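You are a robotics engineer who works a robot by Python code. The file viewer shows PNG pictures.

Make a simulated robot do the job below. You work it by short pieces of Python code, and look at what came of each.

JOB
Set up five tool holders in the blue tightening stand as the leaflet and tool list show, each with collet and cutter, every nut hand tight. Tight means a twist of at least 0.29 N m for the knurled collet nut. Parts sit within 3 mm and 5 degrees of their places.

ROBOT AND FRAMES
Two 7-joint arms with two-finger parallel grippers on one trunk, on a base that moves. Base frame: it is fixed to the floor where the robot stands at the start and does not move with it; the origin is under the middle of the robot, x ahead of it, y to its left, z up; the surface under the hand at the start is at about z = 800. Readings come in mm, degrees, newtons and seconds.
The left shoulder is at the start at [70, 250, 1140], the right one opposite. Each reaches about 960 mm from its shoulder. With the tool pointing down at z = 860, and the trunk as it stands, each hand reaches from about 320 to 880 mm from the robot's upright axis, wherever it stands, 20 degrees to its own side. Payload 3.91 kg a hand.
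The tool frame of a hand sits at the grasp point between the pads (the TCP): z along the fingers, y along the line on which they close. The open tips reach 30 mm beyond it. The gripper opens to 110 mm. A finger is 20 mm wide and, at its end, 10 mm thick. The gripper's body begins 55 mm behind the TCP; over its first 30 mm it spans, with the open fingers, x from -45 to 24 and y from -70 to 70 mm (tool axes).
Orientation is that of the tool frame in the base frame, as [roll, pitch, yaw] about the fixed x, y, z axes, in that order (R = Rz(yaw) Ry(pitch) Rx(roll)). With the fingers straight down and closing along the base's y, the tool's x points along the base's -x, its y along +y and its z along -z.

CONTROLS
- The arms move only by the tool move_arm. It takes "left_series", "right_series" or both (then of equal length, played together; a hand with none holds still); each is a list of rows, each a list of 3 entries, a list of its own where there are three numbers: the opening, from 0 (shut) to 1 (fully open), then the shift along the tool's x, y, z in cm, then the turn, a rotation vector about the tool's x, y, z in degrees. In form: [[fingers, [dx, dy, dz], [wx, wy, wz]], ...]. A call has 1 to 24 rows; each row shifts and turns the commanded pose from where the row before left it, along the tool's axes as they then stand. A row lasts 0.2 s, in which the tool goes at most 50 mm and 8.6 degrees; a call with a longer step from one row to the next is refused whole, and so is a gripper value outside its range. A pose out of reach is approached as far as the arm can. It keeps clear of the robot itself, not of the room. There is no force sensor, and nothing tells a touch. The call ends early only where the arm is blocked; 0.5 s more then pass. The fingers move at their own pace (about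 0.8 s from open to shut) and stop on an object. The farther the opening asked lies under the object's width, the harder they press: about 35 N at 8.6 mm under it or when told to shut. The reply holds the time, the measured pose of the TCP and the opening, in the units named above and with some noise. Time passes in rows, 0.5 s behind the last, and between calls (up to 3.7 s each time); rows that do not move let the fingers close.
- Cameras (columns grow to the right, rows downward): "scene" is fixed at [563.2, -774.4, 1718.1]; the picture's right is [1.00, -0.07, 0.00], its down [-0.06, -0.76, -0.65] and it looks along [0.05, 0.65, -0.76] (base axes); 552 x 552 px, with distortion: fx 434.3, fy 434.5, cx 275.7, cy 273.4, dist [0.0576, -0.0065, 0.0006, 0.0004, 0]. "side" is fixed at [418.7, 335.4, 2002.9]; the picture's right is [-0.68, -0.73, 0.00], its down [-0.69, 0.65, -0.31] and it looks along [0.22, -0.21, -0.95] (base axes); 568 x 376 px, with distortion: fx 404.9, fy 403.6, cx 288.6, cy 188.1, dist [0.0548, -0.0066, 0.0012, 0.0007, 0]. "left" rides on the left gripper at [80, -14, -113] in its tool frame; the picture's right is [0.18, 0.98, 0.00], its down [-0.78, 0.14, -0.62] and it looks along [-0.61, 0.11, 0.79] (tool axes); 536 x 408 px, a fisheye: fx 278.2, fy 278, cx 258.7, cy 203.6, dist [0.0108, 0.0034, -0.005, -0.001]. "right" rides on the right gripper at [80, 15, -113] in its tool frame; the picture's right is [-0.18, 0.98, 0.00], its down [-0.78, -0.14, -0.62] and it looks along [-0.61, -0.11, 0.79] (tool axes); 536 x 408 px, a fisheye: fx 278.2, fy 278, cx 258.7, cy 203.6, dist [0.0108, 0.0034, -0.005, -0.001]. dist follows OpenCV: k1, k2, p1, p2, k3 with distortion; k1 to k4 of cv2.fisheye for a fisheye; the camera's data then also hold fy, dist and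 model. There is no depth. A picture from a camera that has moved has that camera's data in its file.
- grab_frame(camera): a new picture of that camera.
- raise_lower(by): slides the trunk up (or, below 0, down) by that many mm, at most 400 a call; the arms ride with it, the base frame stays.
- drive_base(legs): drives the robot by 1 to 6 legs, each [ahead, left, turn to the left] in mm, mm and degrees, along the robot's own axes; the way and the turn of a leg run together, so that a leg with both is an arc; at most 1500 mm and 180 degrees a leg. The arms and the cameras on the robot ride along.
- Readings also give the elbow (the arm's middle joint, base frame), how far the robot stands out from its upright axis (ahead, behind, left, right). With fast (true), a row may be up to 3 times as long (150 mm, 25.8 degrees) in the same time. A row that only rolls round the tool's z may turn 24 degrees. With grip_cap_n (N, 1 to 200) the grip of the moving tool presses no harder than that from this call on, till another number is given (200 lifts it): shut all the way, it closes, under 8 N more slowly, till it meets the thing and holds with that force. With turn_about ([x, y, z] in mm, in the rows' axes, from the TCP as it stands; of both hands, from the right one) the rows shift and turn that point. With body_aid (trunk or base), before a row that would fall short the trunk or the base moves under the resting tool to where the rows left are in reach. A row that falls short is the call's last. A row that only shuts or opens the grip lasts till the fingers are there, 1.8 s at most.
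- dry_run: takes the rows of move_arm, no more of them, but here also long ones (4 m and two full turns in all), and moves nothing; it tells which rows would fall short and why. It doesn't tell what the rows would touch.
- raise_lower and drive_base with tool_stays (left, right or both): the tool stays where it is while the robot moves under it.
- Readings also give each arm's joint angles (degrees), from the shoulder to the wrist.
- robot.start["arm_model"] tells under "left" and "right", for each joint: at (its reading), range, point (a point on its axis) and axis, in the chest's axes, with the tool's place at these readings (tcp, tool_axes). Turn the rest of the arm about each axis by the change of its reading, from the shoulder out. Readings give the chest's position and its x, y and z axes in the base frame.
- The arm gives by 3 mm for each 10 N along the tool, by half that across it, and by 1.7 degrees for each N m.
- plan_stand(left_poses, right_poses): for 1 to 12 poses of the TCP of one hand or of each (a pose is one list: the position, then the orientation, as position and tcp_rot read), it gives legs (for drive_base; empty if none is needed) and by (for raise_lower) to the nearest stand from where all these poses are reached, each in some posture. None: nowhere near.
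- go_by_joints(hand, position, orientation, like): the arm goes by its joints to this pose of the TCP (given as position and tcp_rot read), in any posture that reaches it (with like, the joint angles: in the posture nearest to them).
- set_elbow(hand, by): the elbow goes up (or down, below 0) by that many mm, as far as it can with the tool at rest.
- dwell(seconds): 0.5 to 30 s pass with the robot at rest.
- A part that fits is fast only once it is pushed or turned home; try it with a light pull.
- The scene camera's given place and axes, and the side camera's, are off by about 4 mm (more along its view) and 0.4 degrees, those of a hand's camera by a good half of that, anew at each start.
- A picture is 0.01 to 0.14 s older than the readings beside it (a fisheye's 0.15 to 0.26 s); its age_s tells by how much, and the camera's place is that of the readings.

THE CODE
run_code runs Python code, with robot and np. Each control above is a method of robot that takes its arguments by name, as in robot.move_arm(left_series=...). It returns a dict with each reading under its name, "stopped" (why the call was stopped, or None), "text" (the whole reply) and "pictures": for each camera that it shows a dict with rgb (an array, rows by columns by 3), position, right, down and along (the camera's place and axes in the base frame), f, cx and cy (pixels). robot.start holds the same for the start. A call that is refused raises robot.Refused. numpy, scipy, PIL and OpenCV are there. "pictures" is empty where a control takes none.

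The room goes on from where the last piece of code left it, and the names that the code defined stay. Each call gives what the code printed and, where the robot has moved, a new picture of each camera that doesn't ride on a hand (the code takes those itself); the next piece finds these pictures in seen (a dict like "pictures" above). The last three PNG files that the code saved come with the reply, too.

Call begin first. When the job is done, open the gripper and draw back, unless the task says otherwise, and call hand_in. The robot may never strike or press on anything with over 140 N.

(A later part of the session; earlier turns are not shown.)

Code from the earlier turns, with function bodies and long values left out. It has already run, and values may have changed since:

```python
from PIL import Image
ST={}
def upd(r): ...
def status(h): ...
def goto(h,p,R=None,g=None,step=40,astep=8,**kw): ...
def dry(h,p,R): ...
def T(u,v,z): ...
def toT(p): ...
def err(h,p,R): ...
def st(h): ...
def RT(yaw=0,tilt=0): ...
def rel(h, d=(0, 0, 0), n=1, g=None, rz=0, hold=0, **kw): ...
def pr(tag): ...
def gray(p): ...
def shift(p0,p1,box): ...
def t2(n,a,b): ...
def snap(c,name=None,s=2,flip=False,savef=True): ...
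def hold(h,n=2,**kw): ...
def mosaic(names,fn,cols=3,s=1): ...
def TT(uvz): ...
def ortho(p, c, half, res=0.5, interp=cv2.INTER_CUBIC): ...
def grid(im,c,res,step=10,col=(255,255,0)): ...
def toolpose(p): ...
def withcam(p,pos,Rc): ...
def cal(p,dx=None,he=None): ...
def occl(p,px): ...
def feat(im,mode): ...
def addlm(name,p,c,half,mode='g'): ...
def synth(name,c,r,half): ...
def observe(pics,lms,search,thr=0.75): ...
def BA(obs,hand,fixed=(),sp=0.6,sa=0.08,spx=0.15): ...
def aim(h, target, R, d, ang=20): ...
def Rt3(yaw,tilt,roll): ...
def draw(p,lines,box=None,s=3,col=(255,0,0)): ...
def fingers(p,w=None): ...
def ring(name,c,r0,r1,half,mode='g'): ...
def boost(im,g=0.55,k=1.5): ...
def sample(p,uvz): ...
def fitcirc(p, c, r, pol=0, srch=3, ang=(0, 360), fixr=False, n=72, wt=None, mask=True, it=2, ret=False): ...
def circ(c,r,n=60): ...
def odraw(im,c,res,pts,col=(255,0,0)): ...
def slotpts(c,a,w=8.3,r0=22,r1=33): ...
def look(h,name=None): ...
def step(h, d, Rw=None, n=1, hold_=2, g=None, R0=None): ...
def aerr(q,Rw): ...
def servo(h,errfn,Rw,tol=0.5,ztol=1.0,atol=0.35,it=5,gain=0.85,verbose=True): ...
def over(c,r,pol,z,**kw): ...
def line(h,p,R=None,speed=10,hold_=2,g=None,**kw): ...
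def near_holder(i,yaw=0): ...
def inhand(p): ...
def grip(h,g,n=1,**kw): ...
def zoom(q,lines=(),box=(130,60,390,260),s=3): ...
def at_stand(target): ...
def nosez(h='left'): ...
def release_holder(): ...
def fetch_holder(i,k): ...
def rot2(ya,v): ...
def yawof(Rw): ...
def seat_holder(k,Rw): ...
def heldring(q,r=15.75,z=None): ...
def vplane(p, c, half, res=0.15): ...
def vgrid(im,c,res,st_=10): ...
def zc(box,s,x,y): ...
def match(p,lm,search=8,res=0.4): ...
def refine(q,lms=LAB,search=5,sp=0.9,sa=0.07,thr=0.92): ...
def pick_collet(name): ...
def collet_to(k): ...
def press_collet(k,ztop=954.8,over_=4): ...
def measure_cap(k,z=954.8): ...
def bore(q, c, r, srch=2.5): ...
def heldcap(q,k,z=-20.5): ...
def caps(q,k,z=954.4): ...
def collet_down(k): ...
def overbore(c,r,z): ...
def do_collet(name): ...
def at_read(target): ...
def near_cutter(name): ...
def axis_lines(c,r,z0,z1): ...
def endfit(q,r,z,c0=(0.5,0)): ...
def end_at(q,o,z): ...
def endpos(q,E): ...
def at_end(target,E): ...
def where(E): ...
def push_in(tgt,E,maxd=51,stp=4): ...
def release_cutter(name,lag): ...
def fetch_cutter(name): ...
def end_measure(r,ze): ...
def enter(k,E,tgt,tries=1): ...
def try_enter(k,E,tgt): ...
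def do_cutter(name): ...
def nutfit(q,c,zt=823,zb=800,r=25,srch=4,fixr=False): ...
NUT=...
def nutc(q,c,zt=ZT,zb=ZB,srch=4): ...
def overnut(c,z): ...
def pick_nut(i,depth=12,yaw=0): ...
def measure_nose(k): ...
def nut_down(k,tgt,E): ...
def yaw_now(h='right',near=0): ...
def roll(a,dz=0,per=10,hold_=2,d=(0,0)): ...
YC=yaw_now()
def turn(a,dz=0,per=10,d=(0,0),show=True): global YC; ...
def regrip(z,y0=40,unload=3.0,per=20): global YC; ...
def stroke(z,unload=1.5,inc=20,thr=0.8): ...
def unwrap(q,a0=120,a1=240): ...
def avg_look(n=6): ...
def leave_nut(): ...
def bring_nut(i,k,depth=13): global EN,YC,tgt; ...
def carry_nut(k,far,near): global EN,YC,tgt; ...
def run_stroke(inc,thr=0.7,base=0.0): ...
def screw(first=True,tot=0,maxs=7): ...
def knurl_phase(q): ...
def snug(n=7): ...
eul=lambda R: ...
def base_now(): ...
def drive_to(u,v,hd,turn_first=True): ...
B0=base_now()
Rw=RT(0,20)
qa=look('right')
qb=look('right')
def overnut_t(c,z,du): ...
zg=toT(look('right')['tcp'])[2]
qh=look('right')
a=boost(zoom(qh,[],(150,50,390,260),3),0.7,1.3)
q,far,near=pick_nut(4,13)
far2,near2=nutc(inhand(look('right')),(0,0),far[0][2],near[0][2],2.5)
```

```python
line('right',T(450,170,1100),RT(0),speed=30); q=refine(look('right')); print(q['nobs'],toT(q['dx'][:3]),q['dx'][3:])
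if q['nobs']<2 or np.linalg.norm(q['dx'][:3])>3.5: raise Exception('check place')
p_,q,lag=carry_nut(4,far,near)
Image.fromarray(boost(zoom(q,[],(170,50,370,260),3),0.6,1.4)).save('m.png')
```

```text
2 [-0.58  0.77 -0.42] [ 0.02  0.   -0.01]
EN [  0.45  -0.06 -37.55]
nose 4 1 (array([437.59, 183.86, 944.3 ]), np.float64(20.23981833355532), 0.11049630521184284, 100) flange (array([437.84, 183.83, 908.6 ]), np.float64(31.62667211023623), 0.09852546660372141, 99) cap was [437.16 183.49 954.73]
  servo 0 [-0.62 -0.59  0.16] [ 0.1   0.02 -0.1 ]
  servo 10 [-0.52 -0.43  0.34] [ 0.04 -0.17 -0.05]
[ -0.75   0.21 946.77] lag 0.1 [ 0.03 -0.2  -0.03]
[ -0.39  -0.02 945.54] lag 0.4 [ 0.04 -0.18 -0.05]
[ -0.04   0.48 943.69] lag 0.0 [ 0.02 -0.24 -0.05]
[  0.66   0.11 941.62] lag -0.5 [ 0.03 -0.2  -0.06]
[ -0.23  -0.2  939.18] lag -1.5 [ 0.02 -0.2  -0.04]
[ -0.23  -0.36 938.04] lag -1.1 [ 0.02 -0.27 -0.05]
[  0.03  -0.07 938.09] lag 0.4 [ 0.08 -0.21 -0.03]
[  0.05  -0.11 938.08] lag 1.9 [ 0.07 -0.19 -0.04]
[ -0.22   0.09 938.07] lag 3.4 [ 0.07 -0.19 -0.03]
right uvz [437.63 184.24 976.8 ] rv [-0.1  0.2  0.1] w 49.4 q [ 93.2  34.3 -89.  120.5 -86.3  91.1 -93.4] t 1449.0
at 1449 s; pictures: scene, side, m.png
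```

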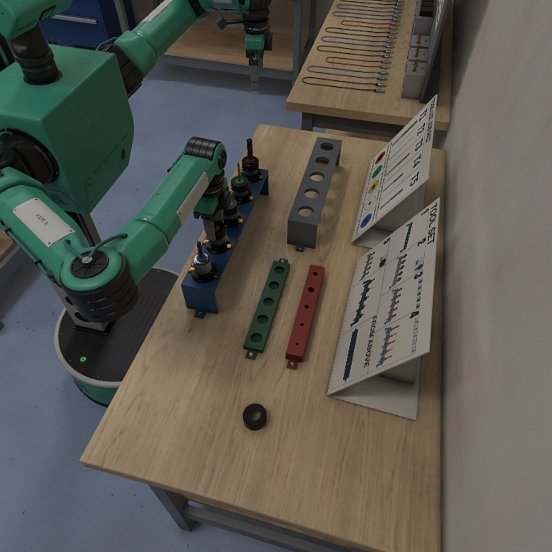

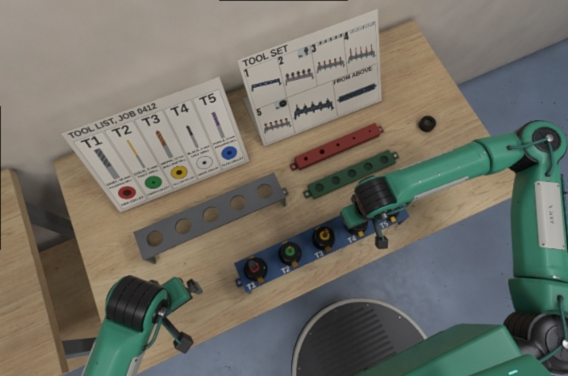

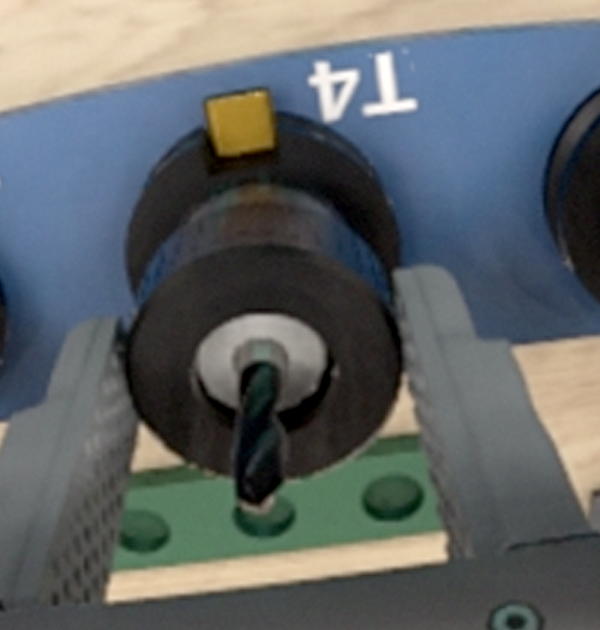

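```python
tot,hits,ims=screw()
if hits>=5: snug(9)
mosaic(ims,'m.png',3,0.8)
```

```text
[(-30, -0.2, 975.6), (-60, 0.1, 976.6), (-90, -0.2, 976.3), (-120, 0.1, 975.8), (-150, -0.1, 976.2), (-180, -0.2, 975.8), (-210, -0.5, 975.7), (-240, -0.3, 975.2)] w 49.4 [  0.73  -0.92 975.25]
  servo 0 [-0.25 -1.29  2.39] [-0.08  0.02 -0.12]
  servo 1 [-0.05 -0.27  0.66] [-0.13 -0.05  0.04]
gripped [ -0.35  -0.09 977.33] 40.000000000000014 49.3 [92.6, 34.4, -88.3, 120.6, -86.5, 91.7, -133.3]
[(10, -0.3, 977.1), (-20, -0.5, 977.1), (-50, -0.2, 977.5), (-80, -0.2, 977.4), (-110, 0.0, 978.1), (-140, -0.4, 977.2), (-170, 0.0, 977.4), (-200, -0.3, 976.8), (-230, -0.4, 976.4)] w 49.3 [  0.68  -0.84 976.4 ]
total 510 hits 0
  servo 0 [ 0.74  1.44 -2.54] [ 0.12 -0.14 -0.11]
  servo 8 [-0.94 -0.19 -0.6 ] [ 0.39 -0.03  0.03]
gripped [  1.01   0.8  976.88] 39.90078540175208 49.1 [92.0, 34.1, -87.8, 120.2, -87.0, 92.3, -133.3]
[(10, 0.3, 976.5), (-20, 0.1, 976.5), (-50, 0.1, 977.7), (-80, 0.1, 977.1), (-110, 0.3, 977.0), (-140, -0.0, 977.2), (-170, 0.4, 976.9), (-200, -0.1, 976.1), (-230, -0.0, 975.9)] w 49.1 [  0.27   0.43 975.91]
total 780 hits 0
  servo 0 [-1.53  0.86 -1.87] [ 0.24  0.02 -0.23]
  servo 8 [ 0.25 -0.32  0.66] [-0.13  0.03  0.04]
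gripped [  0.31  -0.11 974.94] 39.999912733493105 49.6 [90.6, 34.4, -88.0, 120.6, -88.5, 91.7, -133.3]
[(10, 0.2, 974.7), (-20, 0.3, 974.6), (-50, 0.1, 975.4), (-80, 0.1, 974.9), (-110, 0.1, 975.3), (-140, 0.3, 975.0), (-170, 0.3, 974.0), (-200, 0.4, 974.6), (-230, 0.2, 974.4)] w 49.6 [  1.1   -0.18 974.44]
total 1050 hits 0
  servo 0 [-1.12 -0.   -2.15] [ 0.15 -0.25 -0.11]
  servo 5 [-0.06  0.42 -0.36] [-0.14  0.14  0.05]
gripped [ -0.05  -0.28 973.65] 40.2 49.3 [88.6, 34.5, -87.4, 120.8, -90.3, 92.1, -133.3]
[(28, -0.1, 973.6), (16, -0.0, 973.5), (4, 0.1, 973.4), (-8, -0.0, 973.3), (-20, 0.1, 973.3), (-32, 0.1, 973.5), (-44, 0.3, 973.4), (-56, 0.2, 973.8), (-68, -0.0, 974.1), (-80, -0.2, 973.4), (-92, -0.1, 973.8), (-104, 0.2, 973.7), (-116, 0.0, 973.5), (-128, -0.3, 973.5), (-140, 0.0, 973.9), (-152, 0.0, 973.7), (-164, -0.1, 973.4), (-176, -0.1, 973.3), (-188, -0.1, 973.0), (-200, -0.2, 973.2), (-212, 0.1, 973.0), (-224, 0.0, 973.2), (-236, -0.1, 973.5), (-248, 0.3, 973.7)] w 49.3 [  0.98  -0.93 973.69]
total 1338 hits 0
  servo 0 [-0.48  0.82 -2.08] [ 0.05  0.03 -0.19]
  servo 8 [ 0.31  1.19 -0.21] [-0.28  0.23 -0.02]
gripped [ -0.4   -0.81 972.55] 40.000261800052385 49.3 [83.6, 34.3, -82.1, 121.0, -92.6, 96.1, -133.4]
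[(28, 0.4, 972.5), (16, 0.2, 972.4), (4, 0.2, 972.3), (-8, 0.4, 972.2), (-20, 0.4, 972.3), (-32, 0.3, 972.4), (-44, 0.4, 972.3), (-56, 0.6, 972.9), (-68, 0.4, 973.0), (-80, 0.6, 973.1), (-92, 0.7, 973.0), (-104, 1.0, 972.9), (-110, 1.3, 972.6), (-116, 1.0, 972.7), (-122, 0.9, 972.3), (-128, 0.8, 972.3)] w 49.2 [ -0.86  -2.14 972.32]
total 1506 hits 5
lag, knurl phase: [(0, (9.1, 3.67)), (1.0, (1.4, 3.7)), (1.2, (3.6, 2.47)), (1.4, (7.5, 3.04)), (1.1, (1.2, 2.03)), (1.4, (2.0, 2.36)), (1.1, (3.4, 3.01)), (1.6, (2.3, 2.02)), (1.0, (2.7, 2.29)), (1.0, (3.6, 2.94))] [  0.41  -1.11 972.39]
at 1586 s; pictures: scene, side, m.png
```

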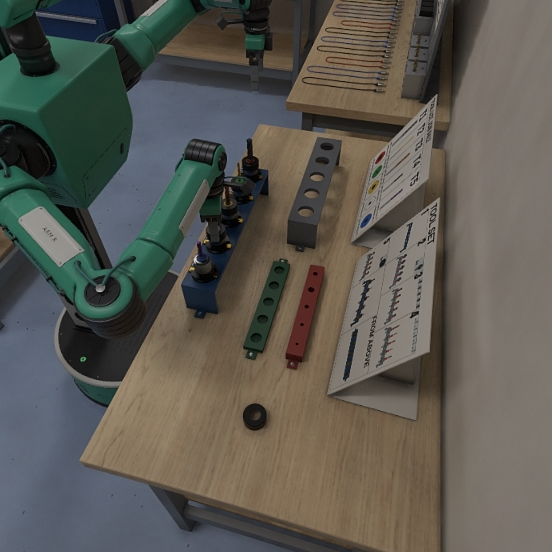

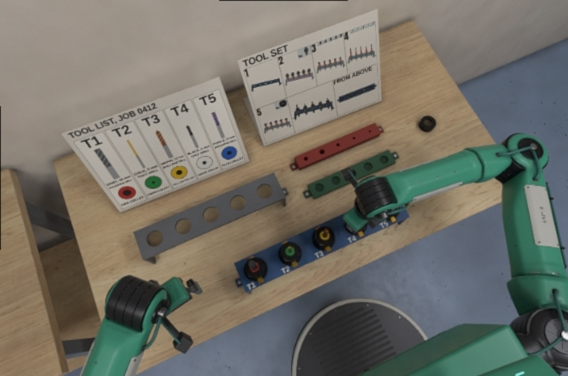

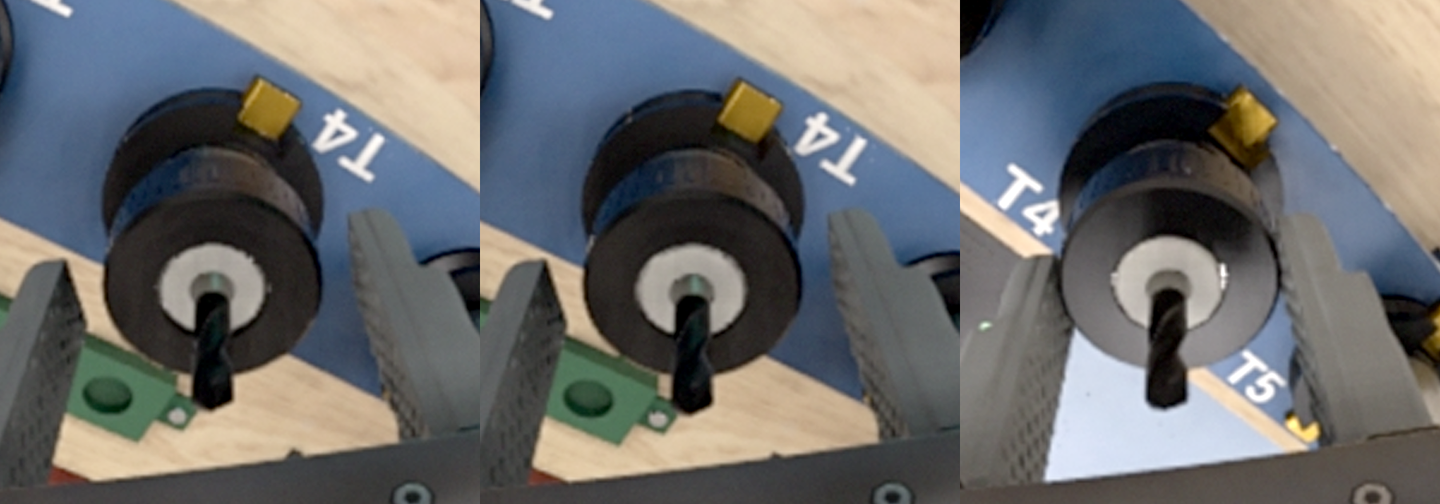

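```python
leave_nut(); print(toT(ST['right_elbow']))
p_,q,lag=bring_nut(5,5); print(toT(ST['right_elbow']))
Image.fromarray(boost(zoom(q,[],(170,50,370,260),3),0.6,1.4)).save('m.png')
```

```text
right uvz [ 437.77  182.59 1084.9 ] rv [ 0.  -0.  -0.2] w 66.2 q [ 97.8  33.3 -78.2 117.5 -76.8 101.1 -93.2] t 1591.7
[ 394.16 -179.5  1201.1 ]
  servo 0 [-0.79  0.34  1.45] [-0.02  0.1  -0.14]
  servo 3 [-0.41  0.02  0.76] [-0.01  0.08 -0.1 ]
w 49.3 [ 649.6  -199.65  838.71]
held (array([ -0.78,  -0.01, -16.23]), 24.7, 0.0991403743515793, 72) (array([ -0.03,  -0.09, -37.23]), 25.0, 0.09969393689685191, 72)
EN [ -0.33  -0.05 -37.23]
nose 5 0 (array([438.48,  83.82, 944.3 ]), np.float64(20.118881300231006), 0.14944295147098607, 85) flange (array([438.55,  83.67, 908.6 ]), np.float64(31.684227794766525), 0.10053996421827449, 98) cap was [437.3  84.  954.2]
  servo 0 [ 0.72  1.47 -3.95] [ 0.29 -0.03  0.05]
  servo 4 [ 0.22 -0.18  0.73] [0.08 0.09 0.08]
[ -0.12   0.89 946.56] lag 0.3 [0.04 0.08 0.1 ]
[  0.32   0.47 945.09] lag 0.3 [0.04 0.03 0.11]
[ -0.3    0.69 943.74] lag 0.5 [-0.01  0.02  0.11]
[ -0.37  -0.12 941.79] lag 0.0 [ 0.02 -0.32  0.09]
[ -0.33  -0.03 941.53] lag 1.3 [ 0.1  -0.22  0.08]
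[ -0.62  -0.03 938.67] lag -0.1 [-0.03 -0.07  0.05]
[ -1.    -0.02 938.39] lag 1.1 [0.01 0.05 0.02]
[ -0.98  -0.09 938.4 ] lag 2.6 [-0.05 -0.08  0.04]
right uvz [438.83  82.76 975.2 ] rv [ 0.1  0.1 -0. ] w 49.3 q [  92.8   50.1  -87.9  125.   -86.1   92.4 -104.4] t 1631.7
[ 324.79 -270.87 1151.7 ]
at 1632 s; pictures: scene, side, m.png
```

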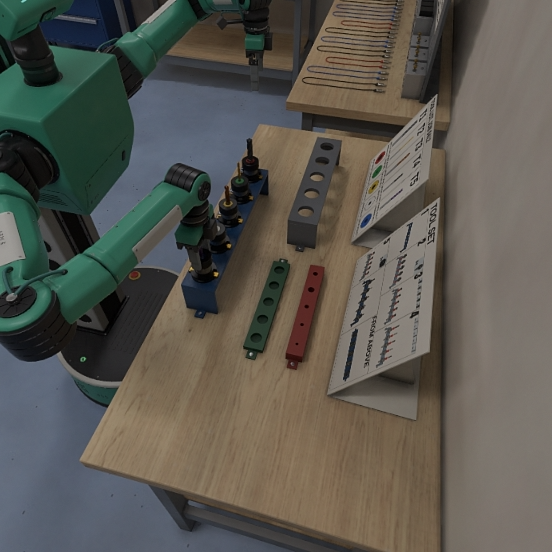

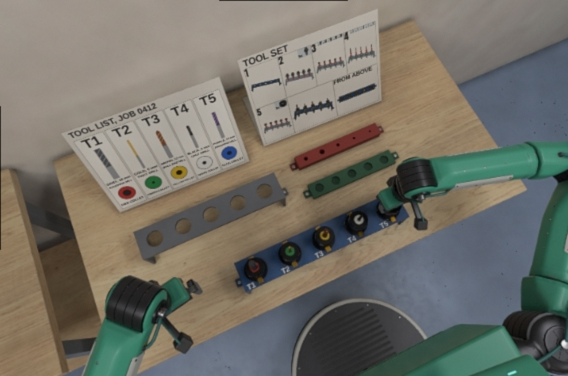

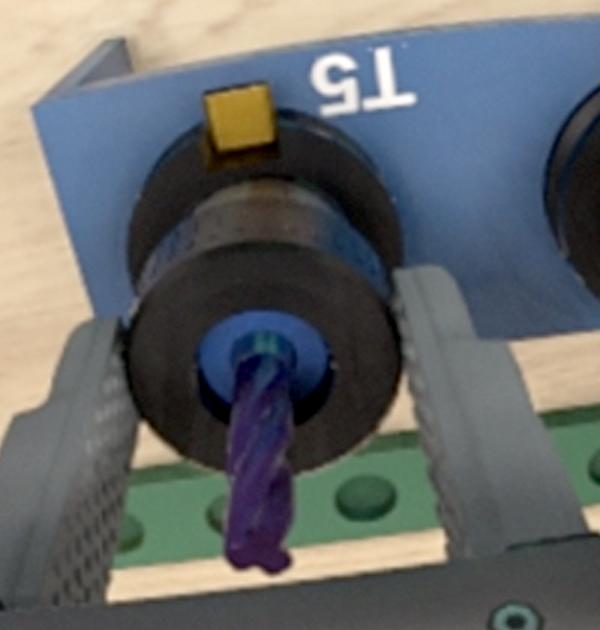

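```python
tgt=np.array([437.6,83.85]); step('right',(-1.3,0,0),hold_=1)
tot,hits,ims=screw()
if hits>=5: snug(9)
mosaic(ims,'m.png',3,0.8)
```

```text
[(-30, 0.1, 975.7), (-60, 0.3, 975.3), (-90, 0.3, 975.3), (-120, 0.1, 975.7), (-150, 0.2, 975.5), (-180, 0.0, 975.7), (-210, 0.5, 975.6), (-240, 0.1, 975.2)] w 49.3 [  0.02   0.04 975.18]
  servo 0 [-1.94 -0.01  1.31] [ 0.04 -0.13  0.05]
  servo 7 [ 0.05 -0.14 -0.41] [ 0.13  0.2  -0.29]
gripped [  0.     0.54 977.41] 40.000000000000014 49.0 [91.5, 49.9, -86.2, 125.3, -86.6, 93.5, -144.0]
[(10, 0.2, 977.3), (-20, 0.0, 977.7), (-50, 0.1, 977.6), (-80, -0.1, 977.5), (-110, -0.1, 977.7), (-140, 0.0, 977.6), (-170, 0.0, 977.5), (-200, -0.1, 977.7), (-230, -0.0, 977.8), (-260, 0.1, 977.4)] w 49.0 [ -0.1   -0.94 977.36]
total 540 hits 0
  servo 0 [-1.02 -0.63 -2.12] [ 0.05 -0.2  -0.  ]
  servo 5 [ 0.27  0.17 -0.42] [ 0.08  0.11 -0.09]
gripped [ -0.57  -0.26 976.22] 40.00008726650692 48.7 [92.8, 50.1, -86.8, 125.4, -85.6, 93.3, -144.1]
[(10, -0.1, 976.1), (-20, -0.2, 976.5), (-50, 0.1, 975.9), (-80, -0.0, 976.8), (-110, -0.1, 977.0), (-140, -0.2, 976.2), (-170, -0.3, 976.5), (-200, -0.2, 976.5), (-230, -0.3, 975.8), (-260, -0.0, 976.3)] w 49.1 [ -0.21  -2.   976.29]
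total 840 hits 0
  servo 0 [ 1.18  0.29 -2.53] [-0.14 -0.12 -0.06]
  servo 4 [-0.31  0.32  0.77] [ 0.25 -0.16  0.09]
gripped [ -0.23   0.15 974.57] 39.90034906735676 49.2 [90.1, 49.9, -85.5, 125.2, -87.3, 93.9, -144.0]
[(10, 0.1, 974.5), (-20, 0.2, 975.1), (-50, -0.1, 975.2), (-80, -0.2, 974.5), (-110, -0.2, 974.2), (-140, -0.1, 974.8), (-170, -0.0, 974.0), (-200, -0.0, 973.8), (-230, -0.2, 974.1), (-260, 0.1, 974.3)] w 49.1 [  0.08  -0.4  974.31]
total 1140 hits 0
  servo 0 [-1.46 -1.04 -2.58] [ 0.14 -0.23  0.1 ]
  servo 8 [0.12 0.76 0.12] [-0.1   0.38 -0.19]
gripped [ -0.21  -0.07 973.03] 40.29973819994762 49.3 [88.2, 50.3, -85.5, 125.7, -89.5, 92.9, -144.4]
[(28, 0.0, 972.8), (16, 0.0, 972.8), (4, 0.1, 972.6), (-8, -0.1, 972.5), (-20, -0.2, 973.2), (-32, -0.1, 973.0), (-44, 0.0, 973.4), (-56, 0.0, 973.5), (-68, 0.1, 973.4), (-80, -0.2, 973.1), (-92, -0.1, 973.7), (-104, -0.1, 973.0), (-116, -0.2, 973.7), (-128, 0.0, 973.1), (-140, -0.1, 972.5), (-152, 0.1, 973.2), (-164, 0.3, 972.3), (-176, 0.1, 972.8), (-188, 0.1, 972.2), (-200, 0.2, 972.7), (-212, 0.1, 972.7), (-224, 0.0, 972.6), (-236, -0.1, 972.0), (-248, -0.2, 972.3), (-260, -0.2, 972.2)] w 49.3 [  0.73  -1.06 972.24]
total 1440 hits 0
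  servo 0 [-1.53  0.49 -1.37] [-0.13  0.12 -0.23]
  servo 1 [0.31 0.04 0.14] [-0.12  0.17 -0.09]
gripped [ -0.12   0.62 973.  ] 39.999912733493105 48.9 [84.9, 49.9, -83.2, 125.7, -91.2, 94.1, -144.1]
[(28, 0.2, 973.0), (16, 0.7, 972.8), (10, 0.6, 973.0), (4, 0.6, 972.9), (-2, 0.6, 972.6), (-8, 1.0, 972.8), (-14, 0.9, 972.9), (-20, 1.3, 973.5), (-26, 1.2, 973.0)] w 48.8 [ -1.25   0.05 973.02]
total 1506 hits 5
lag, knurl phase: [(0, (7.4, 1.39)), (1.3, (0.6, 1.39)), (1.6, (4.1, 2.19)), (1.2, (4.7, 1.92)), (0.8, (5.2, 2.65)), (0.8, (4.4, 3.14)), (0.7, (5.1, 2.04)), (0.7, (5.1, 2.31)), (1.1, (5.2, 2.37)), (1.0, (6.2, 1.87))] [ -1.23   0.57 972.  ]
at 1766 s; pictures: scene, side, m.png
```

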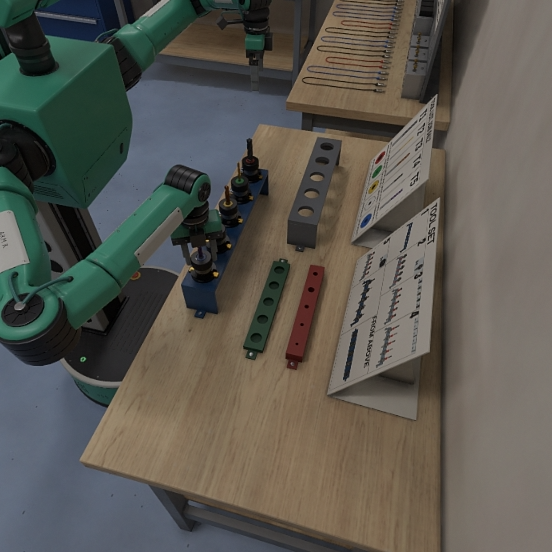

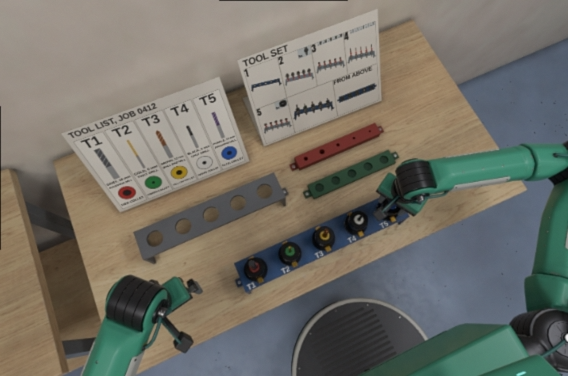

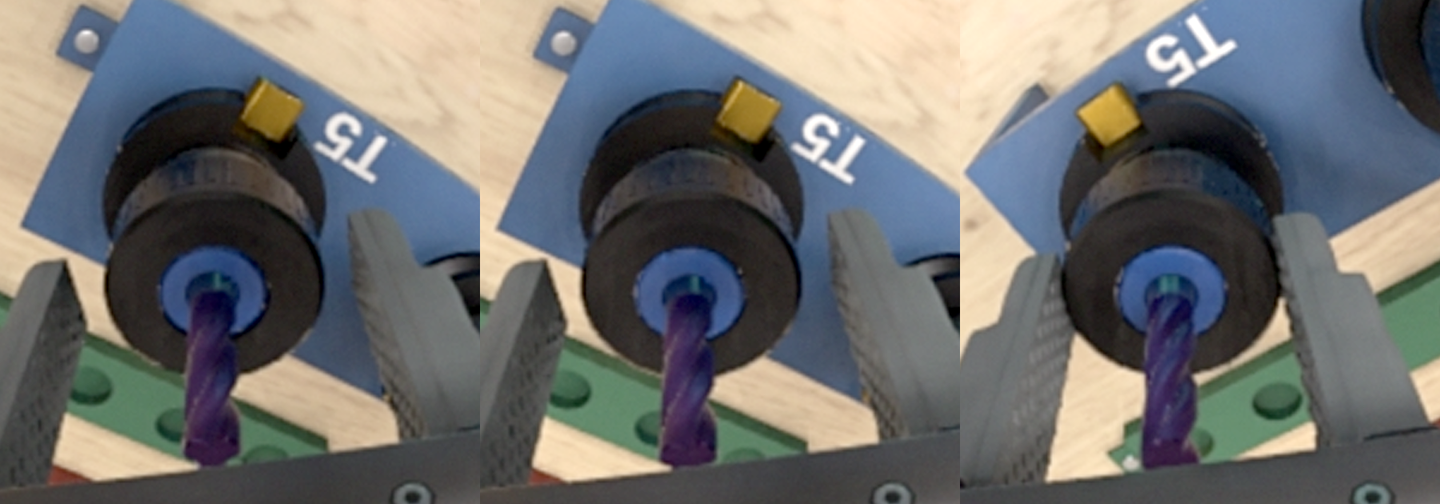

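```python
leave_nut()
goto('left',T(400,780,1130),RT(20))
AX={1:np.array([438.7,484.05]),2:np.array([438.3,383.85]),3:np.array([437.2,284.0]),4:np.array([437.7,183.8]),5:np.array([437.4,83.85])}
def recheck(k):
    global tgt,YC
    h='right'; tgt=AX[k]
    goto(h,T(*tgt,1085),RT(30),g=66/110); hold(h,1)
    servo(h,at_stand((*tgt,1070)),RT(30),tol=1.2,ztol=2,it=3,verbose=False)
    step(h,(0,0,-60),n=5,hold_=1); servo(h,at_stand((*tgt,1010)),RT(30),tol=1.2,ztol=3,it=2,verbose=False)
    step(h,(0,0,-35),n=4); servo(h,at_stand((*tgt,973)),RT(30),tol=0.5,ztol=0.8,it=7,gain=0.75,verbose=False)
    YC=yaw_now(near=30); base=np.mean([turn(3,show=False)[0] for i in range(4)])   # fingers open: no load
    grip(h,0,2,grip_cap_n=200); hold(h,2); out=[]
    for i in range(10):
        lag,t,q=turn(3,show=False); out.append((round(float(lag-base),1),knurl_phase(avg_look(3))[0]))
    print('T%d'%k,'base',round(base,2),out,t-[*tgt,0],'peak Nm',round(max(o[0] for o in out)/1.7,2))
    leave_nut()
for k in (4,3,2,1): recheck(k)
```

```text
right uvz [ 436.59   82.22 1086.5 ] rv [0.2 0.1 0.4] w 66.0 q [  96.5   48.5  -76.4  122.4  -76.3  102.9 -103.9] t 1770.1
T4 base 0.28 [(0.6, 6.4), (0.6, 5.6), (1.3, 7.7), (1.3, 0.3), (1.2, 3.5), (1.3, 5.6), (1.3, 9.4), (1.3, 0.0), (1.1, 3.0), (1.1, 2.3)] [  0.69  -0.13 973.66] peak Nm 0.76
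right uvz [ 439.22  183.93 1085.5 ] rv [ 0.2 -0.1 -0.1] w 66.5 q [ 99.2  32.9 -77.8 116.6 -75.4 101.4 -93.5] t 1795.0
T3 base 0.53 [(0.8, 0.5), (1.1, 3.4), (1.0, 6.6), (1.2, 9.3), (1.3, 0.0), (1.0, 3.3), (1.4, 4.9), (1.3, 8.4), (1.3, 1.5), (1.6, 3.6)] [  0.88  -0.27 972.28] peak Nm 0.94
right uvz [ 436.64  282.61 1084.  ] rv [-0.3  0.2 -0.1] w 66.3 q [ 99.9  18.3 -80.1 108.7 -76.8  99.3 -87.1] t 1819.1
Traceback (most recent call last):
  File "code90", line 18, in <module>
    for k in (4,3,2,1): recheck(k)
                        ~~~~~~~^^^
  File "code90", line 9, in recheck
    servo(h,at_stand((*tgt,1070)),RT(30),tol=1.2,ztol=2,it=3,verbose=False)
    ~~~~~^^^^^^^^^^^^^^^^^^^^^^^^^^^^^^^^^^^^^^^^^^^^^^^^^^^^^^^^^^^^^^^^^^
  File "code24", line 20, in servo
    if np.linalg.norm(e)>15: raise Exception(f'servo error large {e}')
                             ^^^^^^^^^^^^^^^^^^^^^^^^^^^^^^^^^^^^^^^^^
Exception: servo error large [ -1.47   1.36 -16.64]
at 1821 s; pictures: scene, side
```

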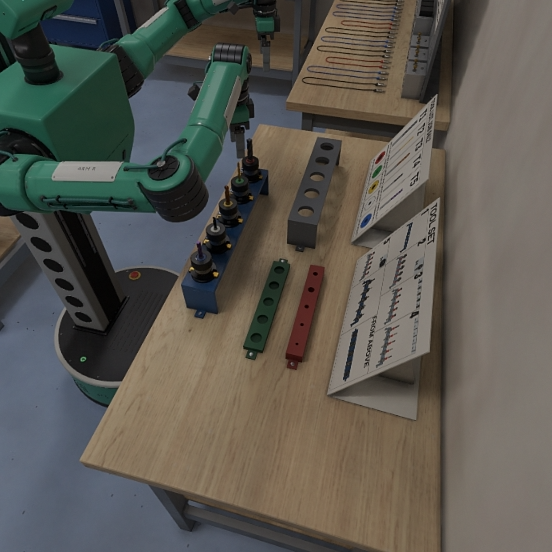

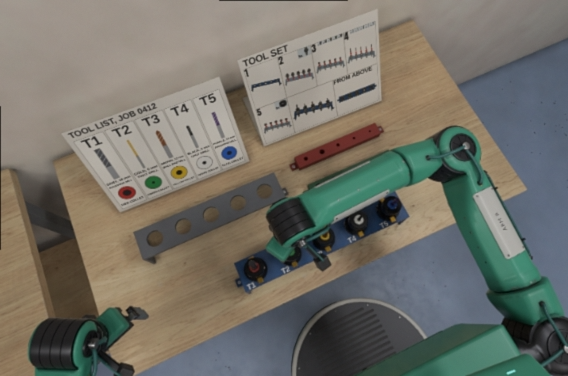

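```python
def recheck(k,n=6):
    global tgt,YC
    h='right'; tgt=AX[k]
    goto(h,T(*tgt,1085),RT(30),g=66/110); line(h,T(*tgt,1070),RT(30))
    servo(h,at_stand((*tgt,1070)),RT(30),tol=1.2,ztol=2,it=3,verbose=False)
    step(h,(0,0,-60),n=5,hold_=1); servo(h,at_stand((*tgt,1010)),RT(30),tol=1.2,ztol=3,it=2,verbose=False)
    step(h,(0,0,-33),n=4); servo(h,at_stand((*tgt,973.3)),RT(30),tol=0.5,ztol=0.8,it=7,gain=0.75,verbose=False)
    YC=yaw_now(near=30); base=np.mean([turn(3,show=False)[0] for i in range(4)])
    grip(h,0,2,grip_cap_n=200); hold(h,2); out=[]
    for i in range(n):
        lag,t,q=turn(3,show=False); out.append((round(float(lag-base),1),knurl_phase(avg_look(3))[0]))
    print('T%d'%k,'base',round(base,2),out,t-[*tgt,0],'peak Nm',round(max(o[0] for o in out)/1.7,2))
    leave_nut()
recheck(2); recheck(1,8); recheck(5)
```

```text
T2 base -0.05 [(0.7, 6.9), (0.8, 5.7), (0.8, 7.2), (0.9, 7.5), (0.9, 5.2), (0.7, 5.2)] [ -0.28  -0.21 972.83] peak Nm 0.53
right uvz [ 437.23  381.63 1085.6 ] rv [0.1 0.  0. ] w 66.1 q [ 99.9   4.2 -79.7  96.8 -78.9  99.4 -85. ] t 1842.8
T1 base 0.13 [(1.1, 7.0), (0.9, 6.1), (0.6, 5.6), (0.9, 5.5), (0.6, 6.3), (1.3, 7.0), (1.0, 7.2), (1.1, 6.7)] [  0.29  -0.15 973.14] peak Nm 0.76
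right uvz [ 437.83  482.76 1084.5 ] rv [0.3 0.2 0.3] w 66.4 q [100.1 -10.2 -79.8  80.6 -81.4  99.4 -87.4] t 1867.9
T5 base 0.2 [(1.2, 5.5), (1.1, 6.9), (1.0, 6.5), (1.0, 7.6), (0.9, 7.4), (1.1, 6.5)] [  1.91   0.03 973.21] peak Nm 0.71
right uvz [ 436.84   82.72 1083.7 ] rv [0.3 0.5 0.1] w 66.4 q [  99.3   48.7  -78.9  121.9  -74.6  101.6 -104.1] t 1890.1
at 1890 s; pictures: scene, side
```

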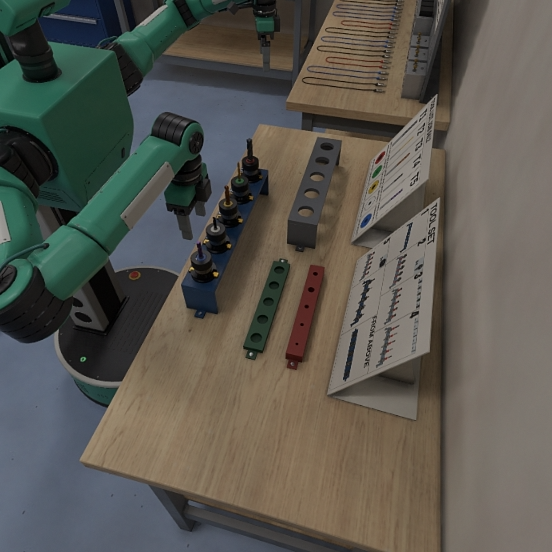

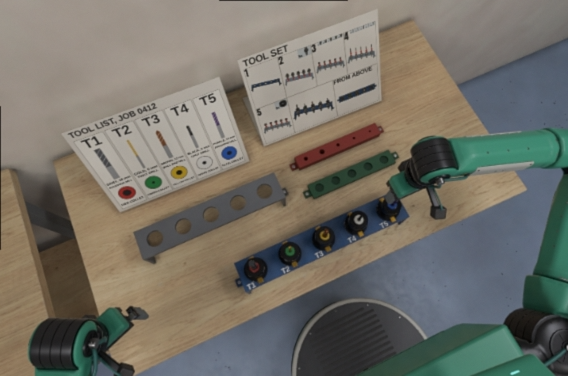

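```python
h='right'; grip(h,1.0); top=[]; side=[]
for k in (5,4,3,2,1):
    goto(h,T(488,AX[k][1]-14,1075),RT(0)); hold(h,2); q=refine(avg_look(3))
    f=fitcirc(q,(*AX[k],908.6),31.6,1,1.8,n=120); print(k,q['nobs'],'flange',f)
    c=(*f[0][:2],908.6); im=boost(ortho(q,c,42,0.24)[0],0.6,1.4)
    for s in(0,180): im=odraw(im,c,0.24,slotpts(c,s-2.2))
    top.append(im)
    goto(h,T(395,AX[k][1]-14,1075),RT(0)); hold(h,2); q=refine(avg_look(3))
    c=np.array([*AX[k],965.]); side.append(grid(boost(vplane(q,c,(42,80),0.24),0.7,1.3),(965,0),0.24,20))
Image.fromarray(np.vstack([np.hstack(top[::-1]),np.hstack(side[::-1])])).save('m.png')
```

```text
5 0 flange (array([436.92,  83.26, 908.6 ]), np.float64(31.687764615308186), 0.13002545059122284, 81)
4 1 flange (array([438.15, 184.25, 908.6 ]), np.float64(31.76754032812713), 0.1086718013041299, 76)
3 2 flange (array([437.33, 283.94, 908.6 ]), np.float64(31.609732550240228), 0.1049082357505533, 71)
2 2 flange (array([438.21, 383.72, 908.6 ]), np.float64(31.540662773696745), 0.11725468014072504, 71)
1 2 flange (array([439.14, 483.77, 908.6 ]), np.float64(31.65599238574313), 0.1034547354066806, 74)
at 1909 s; pictures: scene, side, m.png
```

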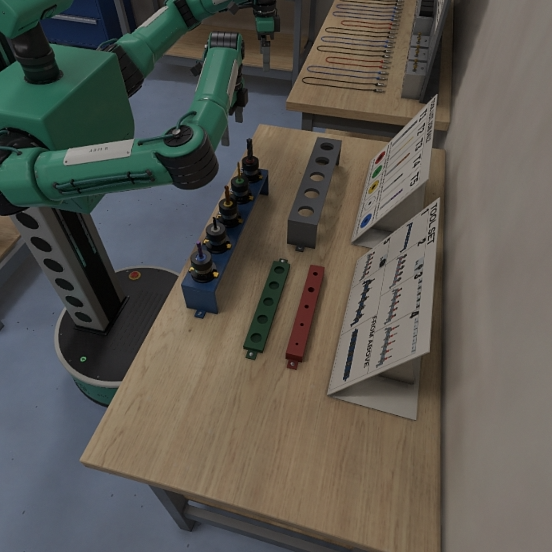

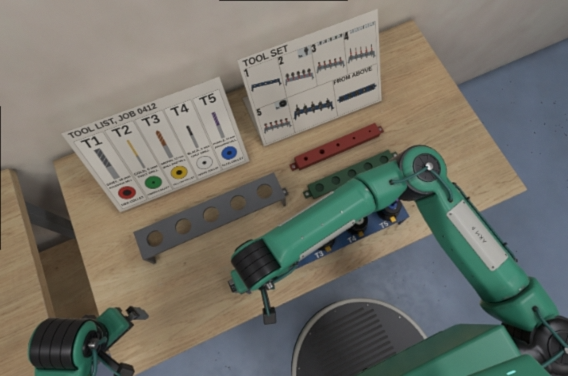

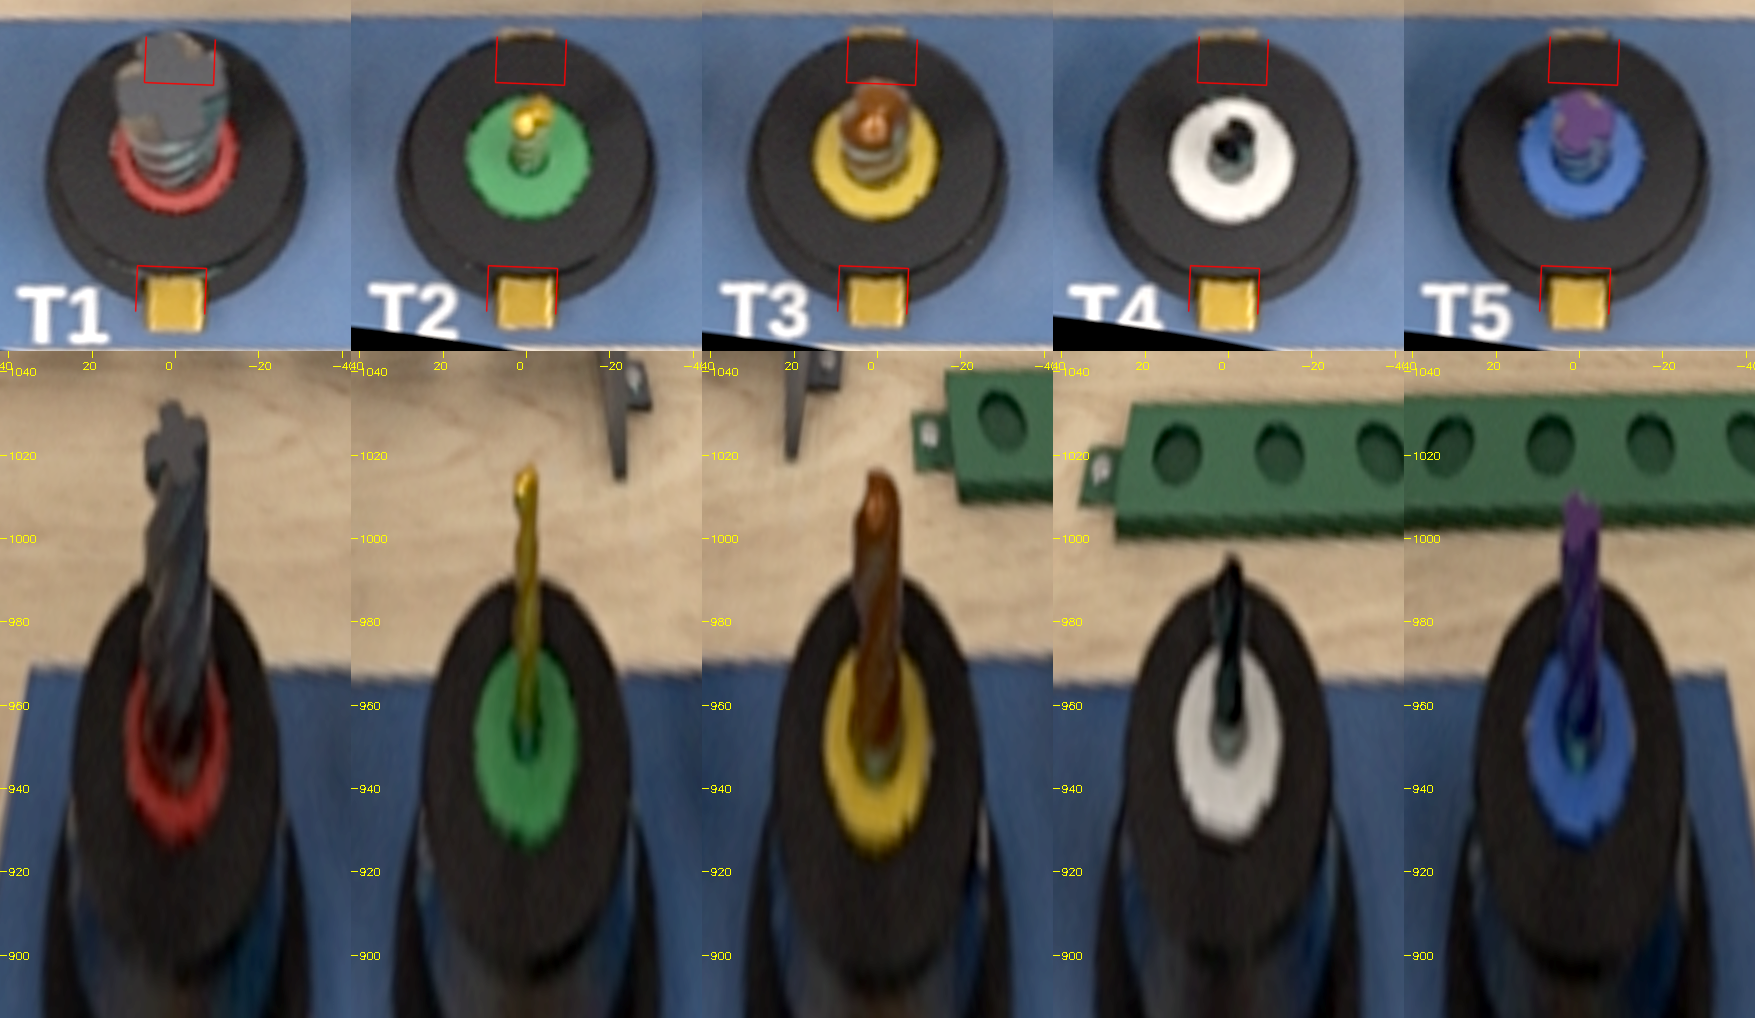

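```python
goto('right',T(400,470,1140),RT(0),g=1.0); goto('right',T(430,-130,1150),RT(0)); hold('right',2); st('right'); st('left')
upd(robot.dwell(seconds=2))
p=snap('side'); Image.fromarray(np.asarray(p['rgb']).astype(np.uint8)[120:320,200:440]).resize((1200,1000),Image.LANCZOS).save('m.png')
```

```text
right uvz [ 426.44 -131.1  1151.7 ] rv [-0.1 -0.1 -0.3] w 109.8 q [ 108.9   74.1  -78.7  114.7  -72.   114.  -134.2] t 1914.8
left uvz [ 403.59  781.66 1132.3 ] rv [ 0.28  0.15 19.9 ] w 109.8 q [ 124.    84.7  -97.4  110.   -77.4  113.8 -132.8] t 1914.8
at 1917 s; pictures: scene, side, m.png
```

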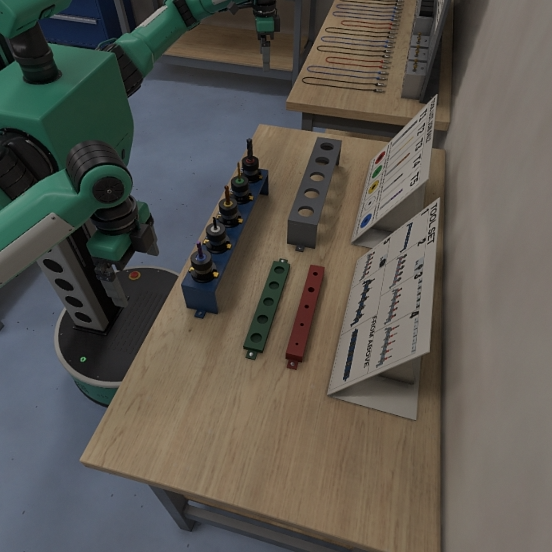

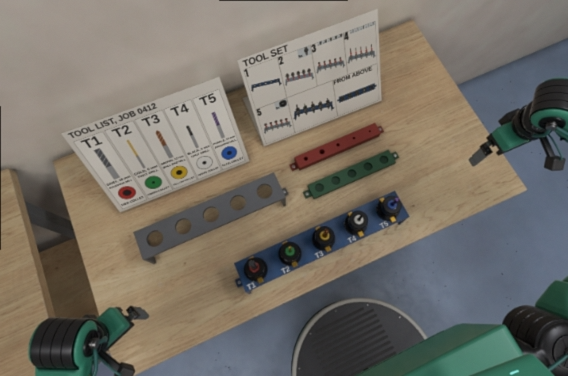

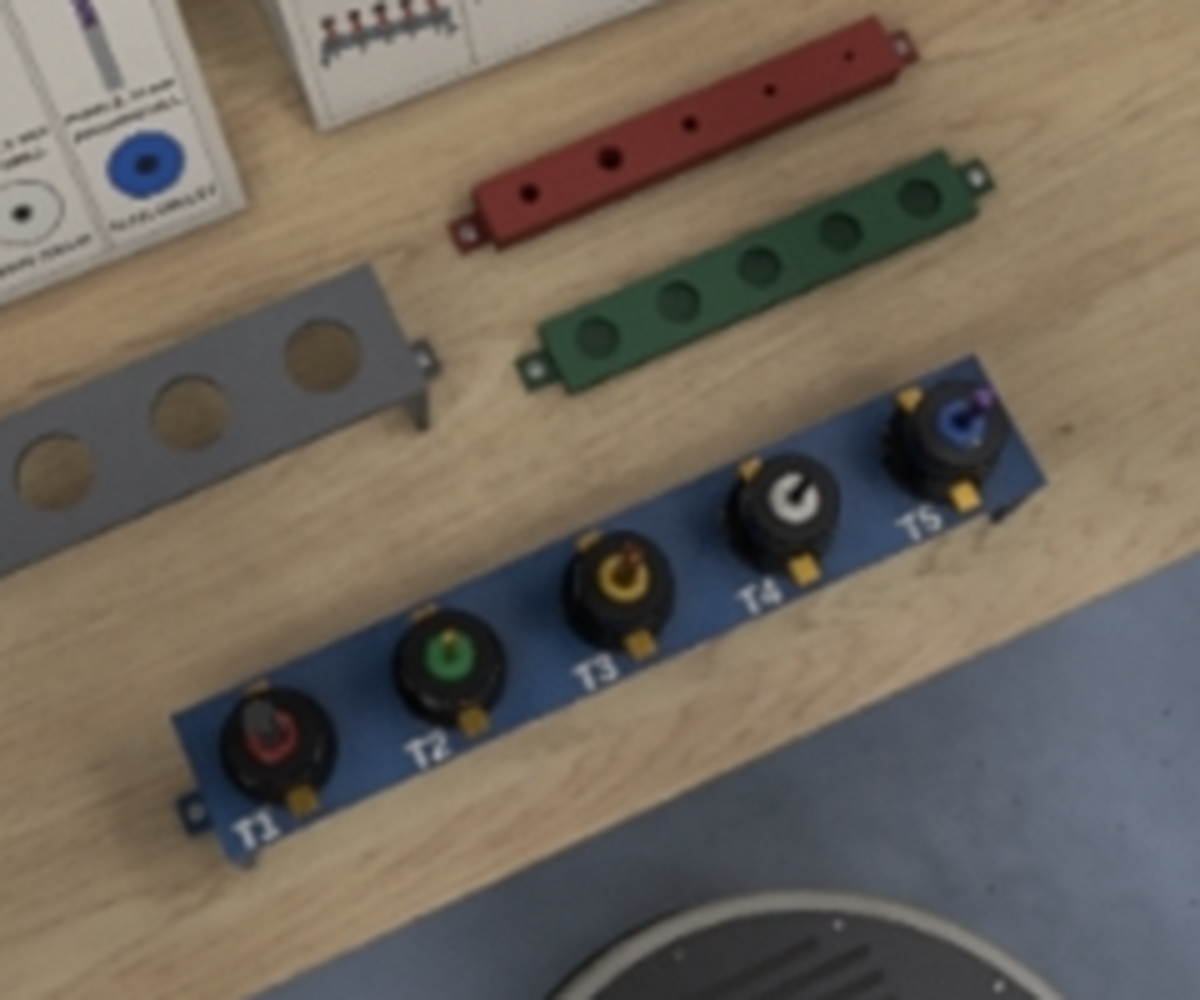

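Request:
hand_in()

```text
Handed in.
```

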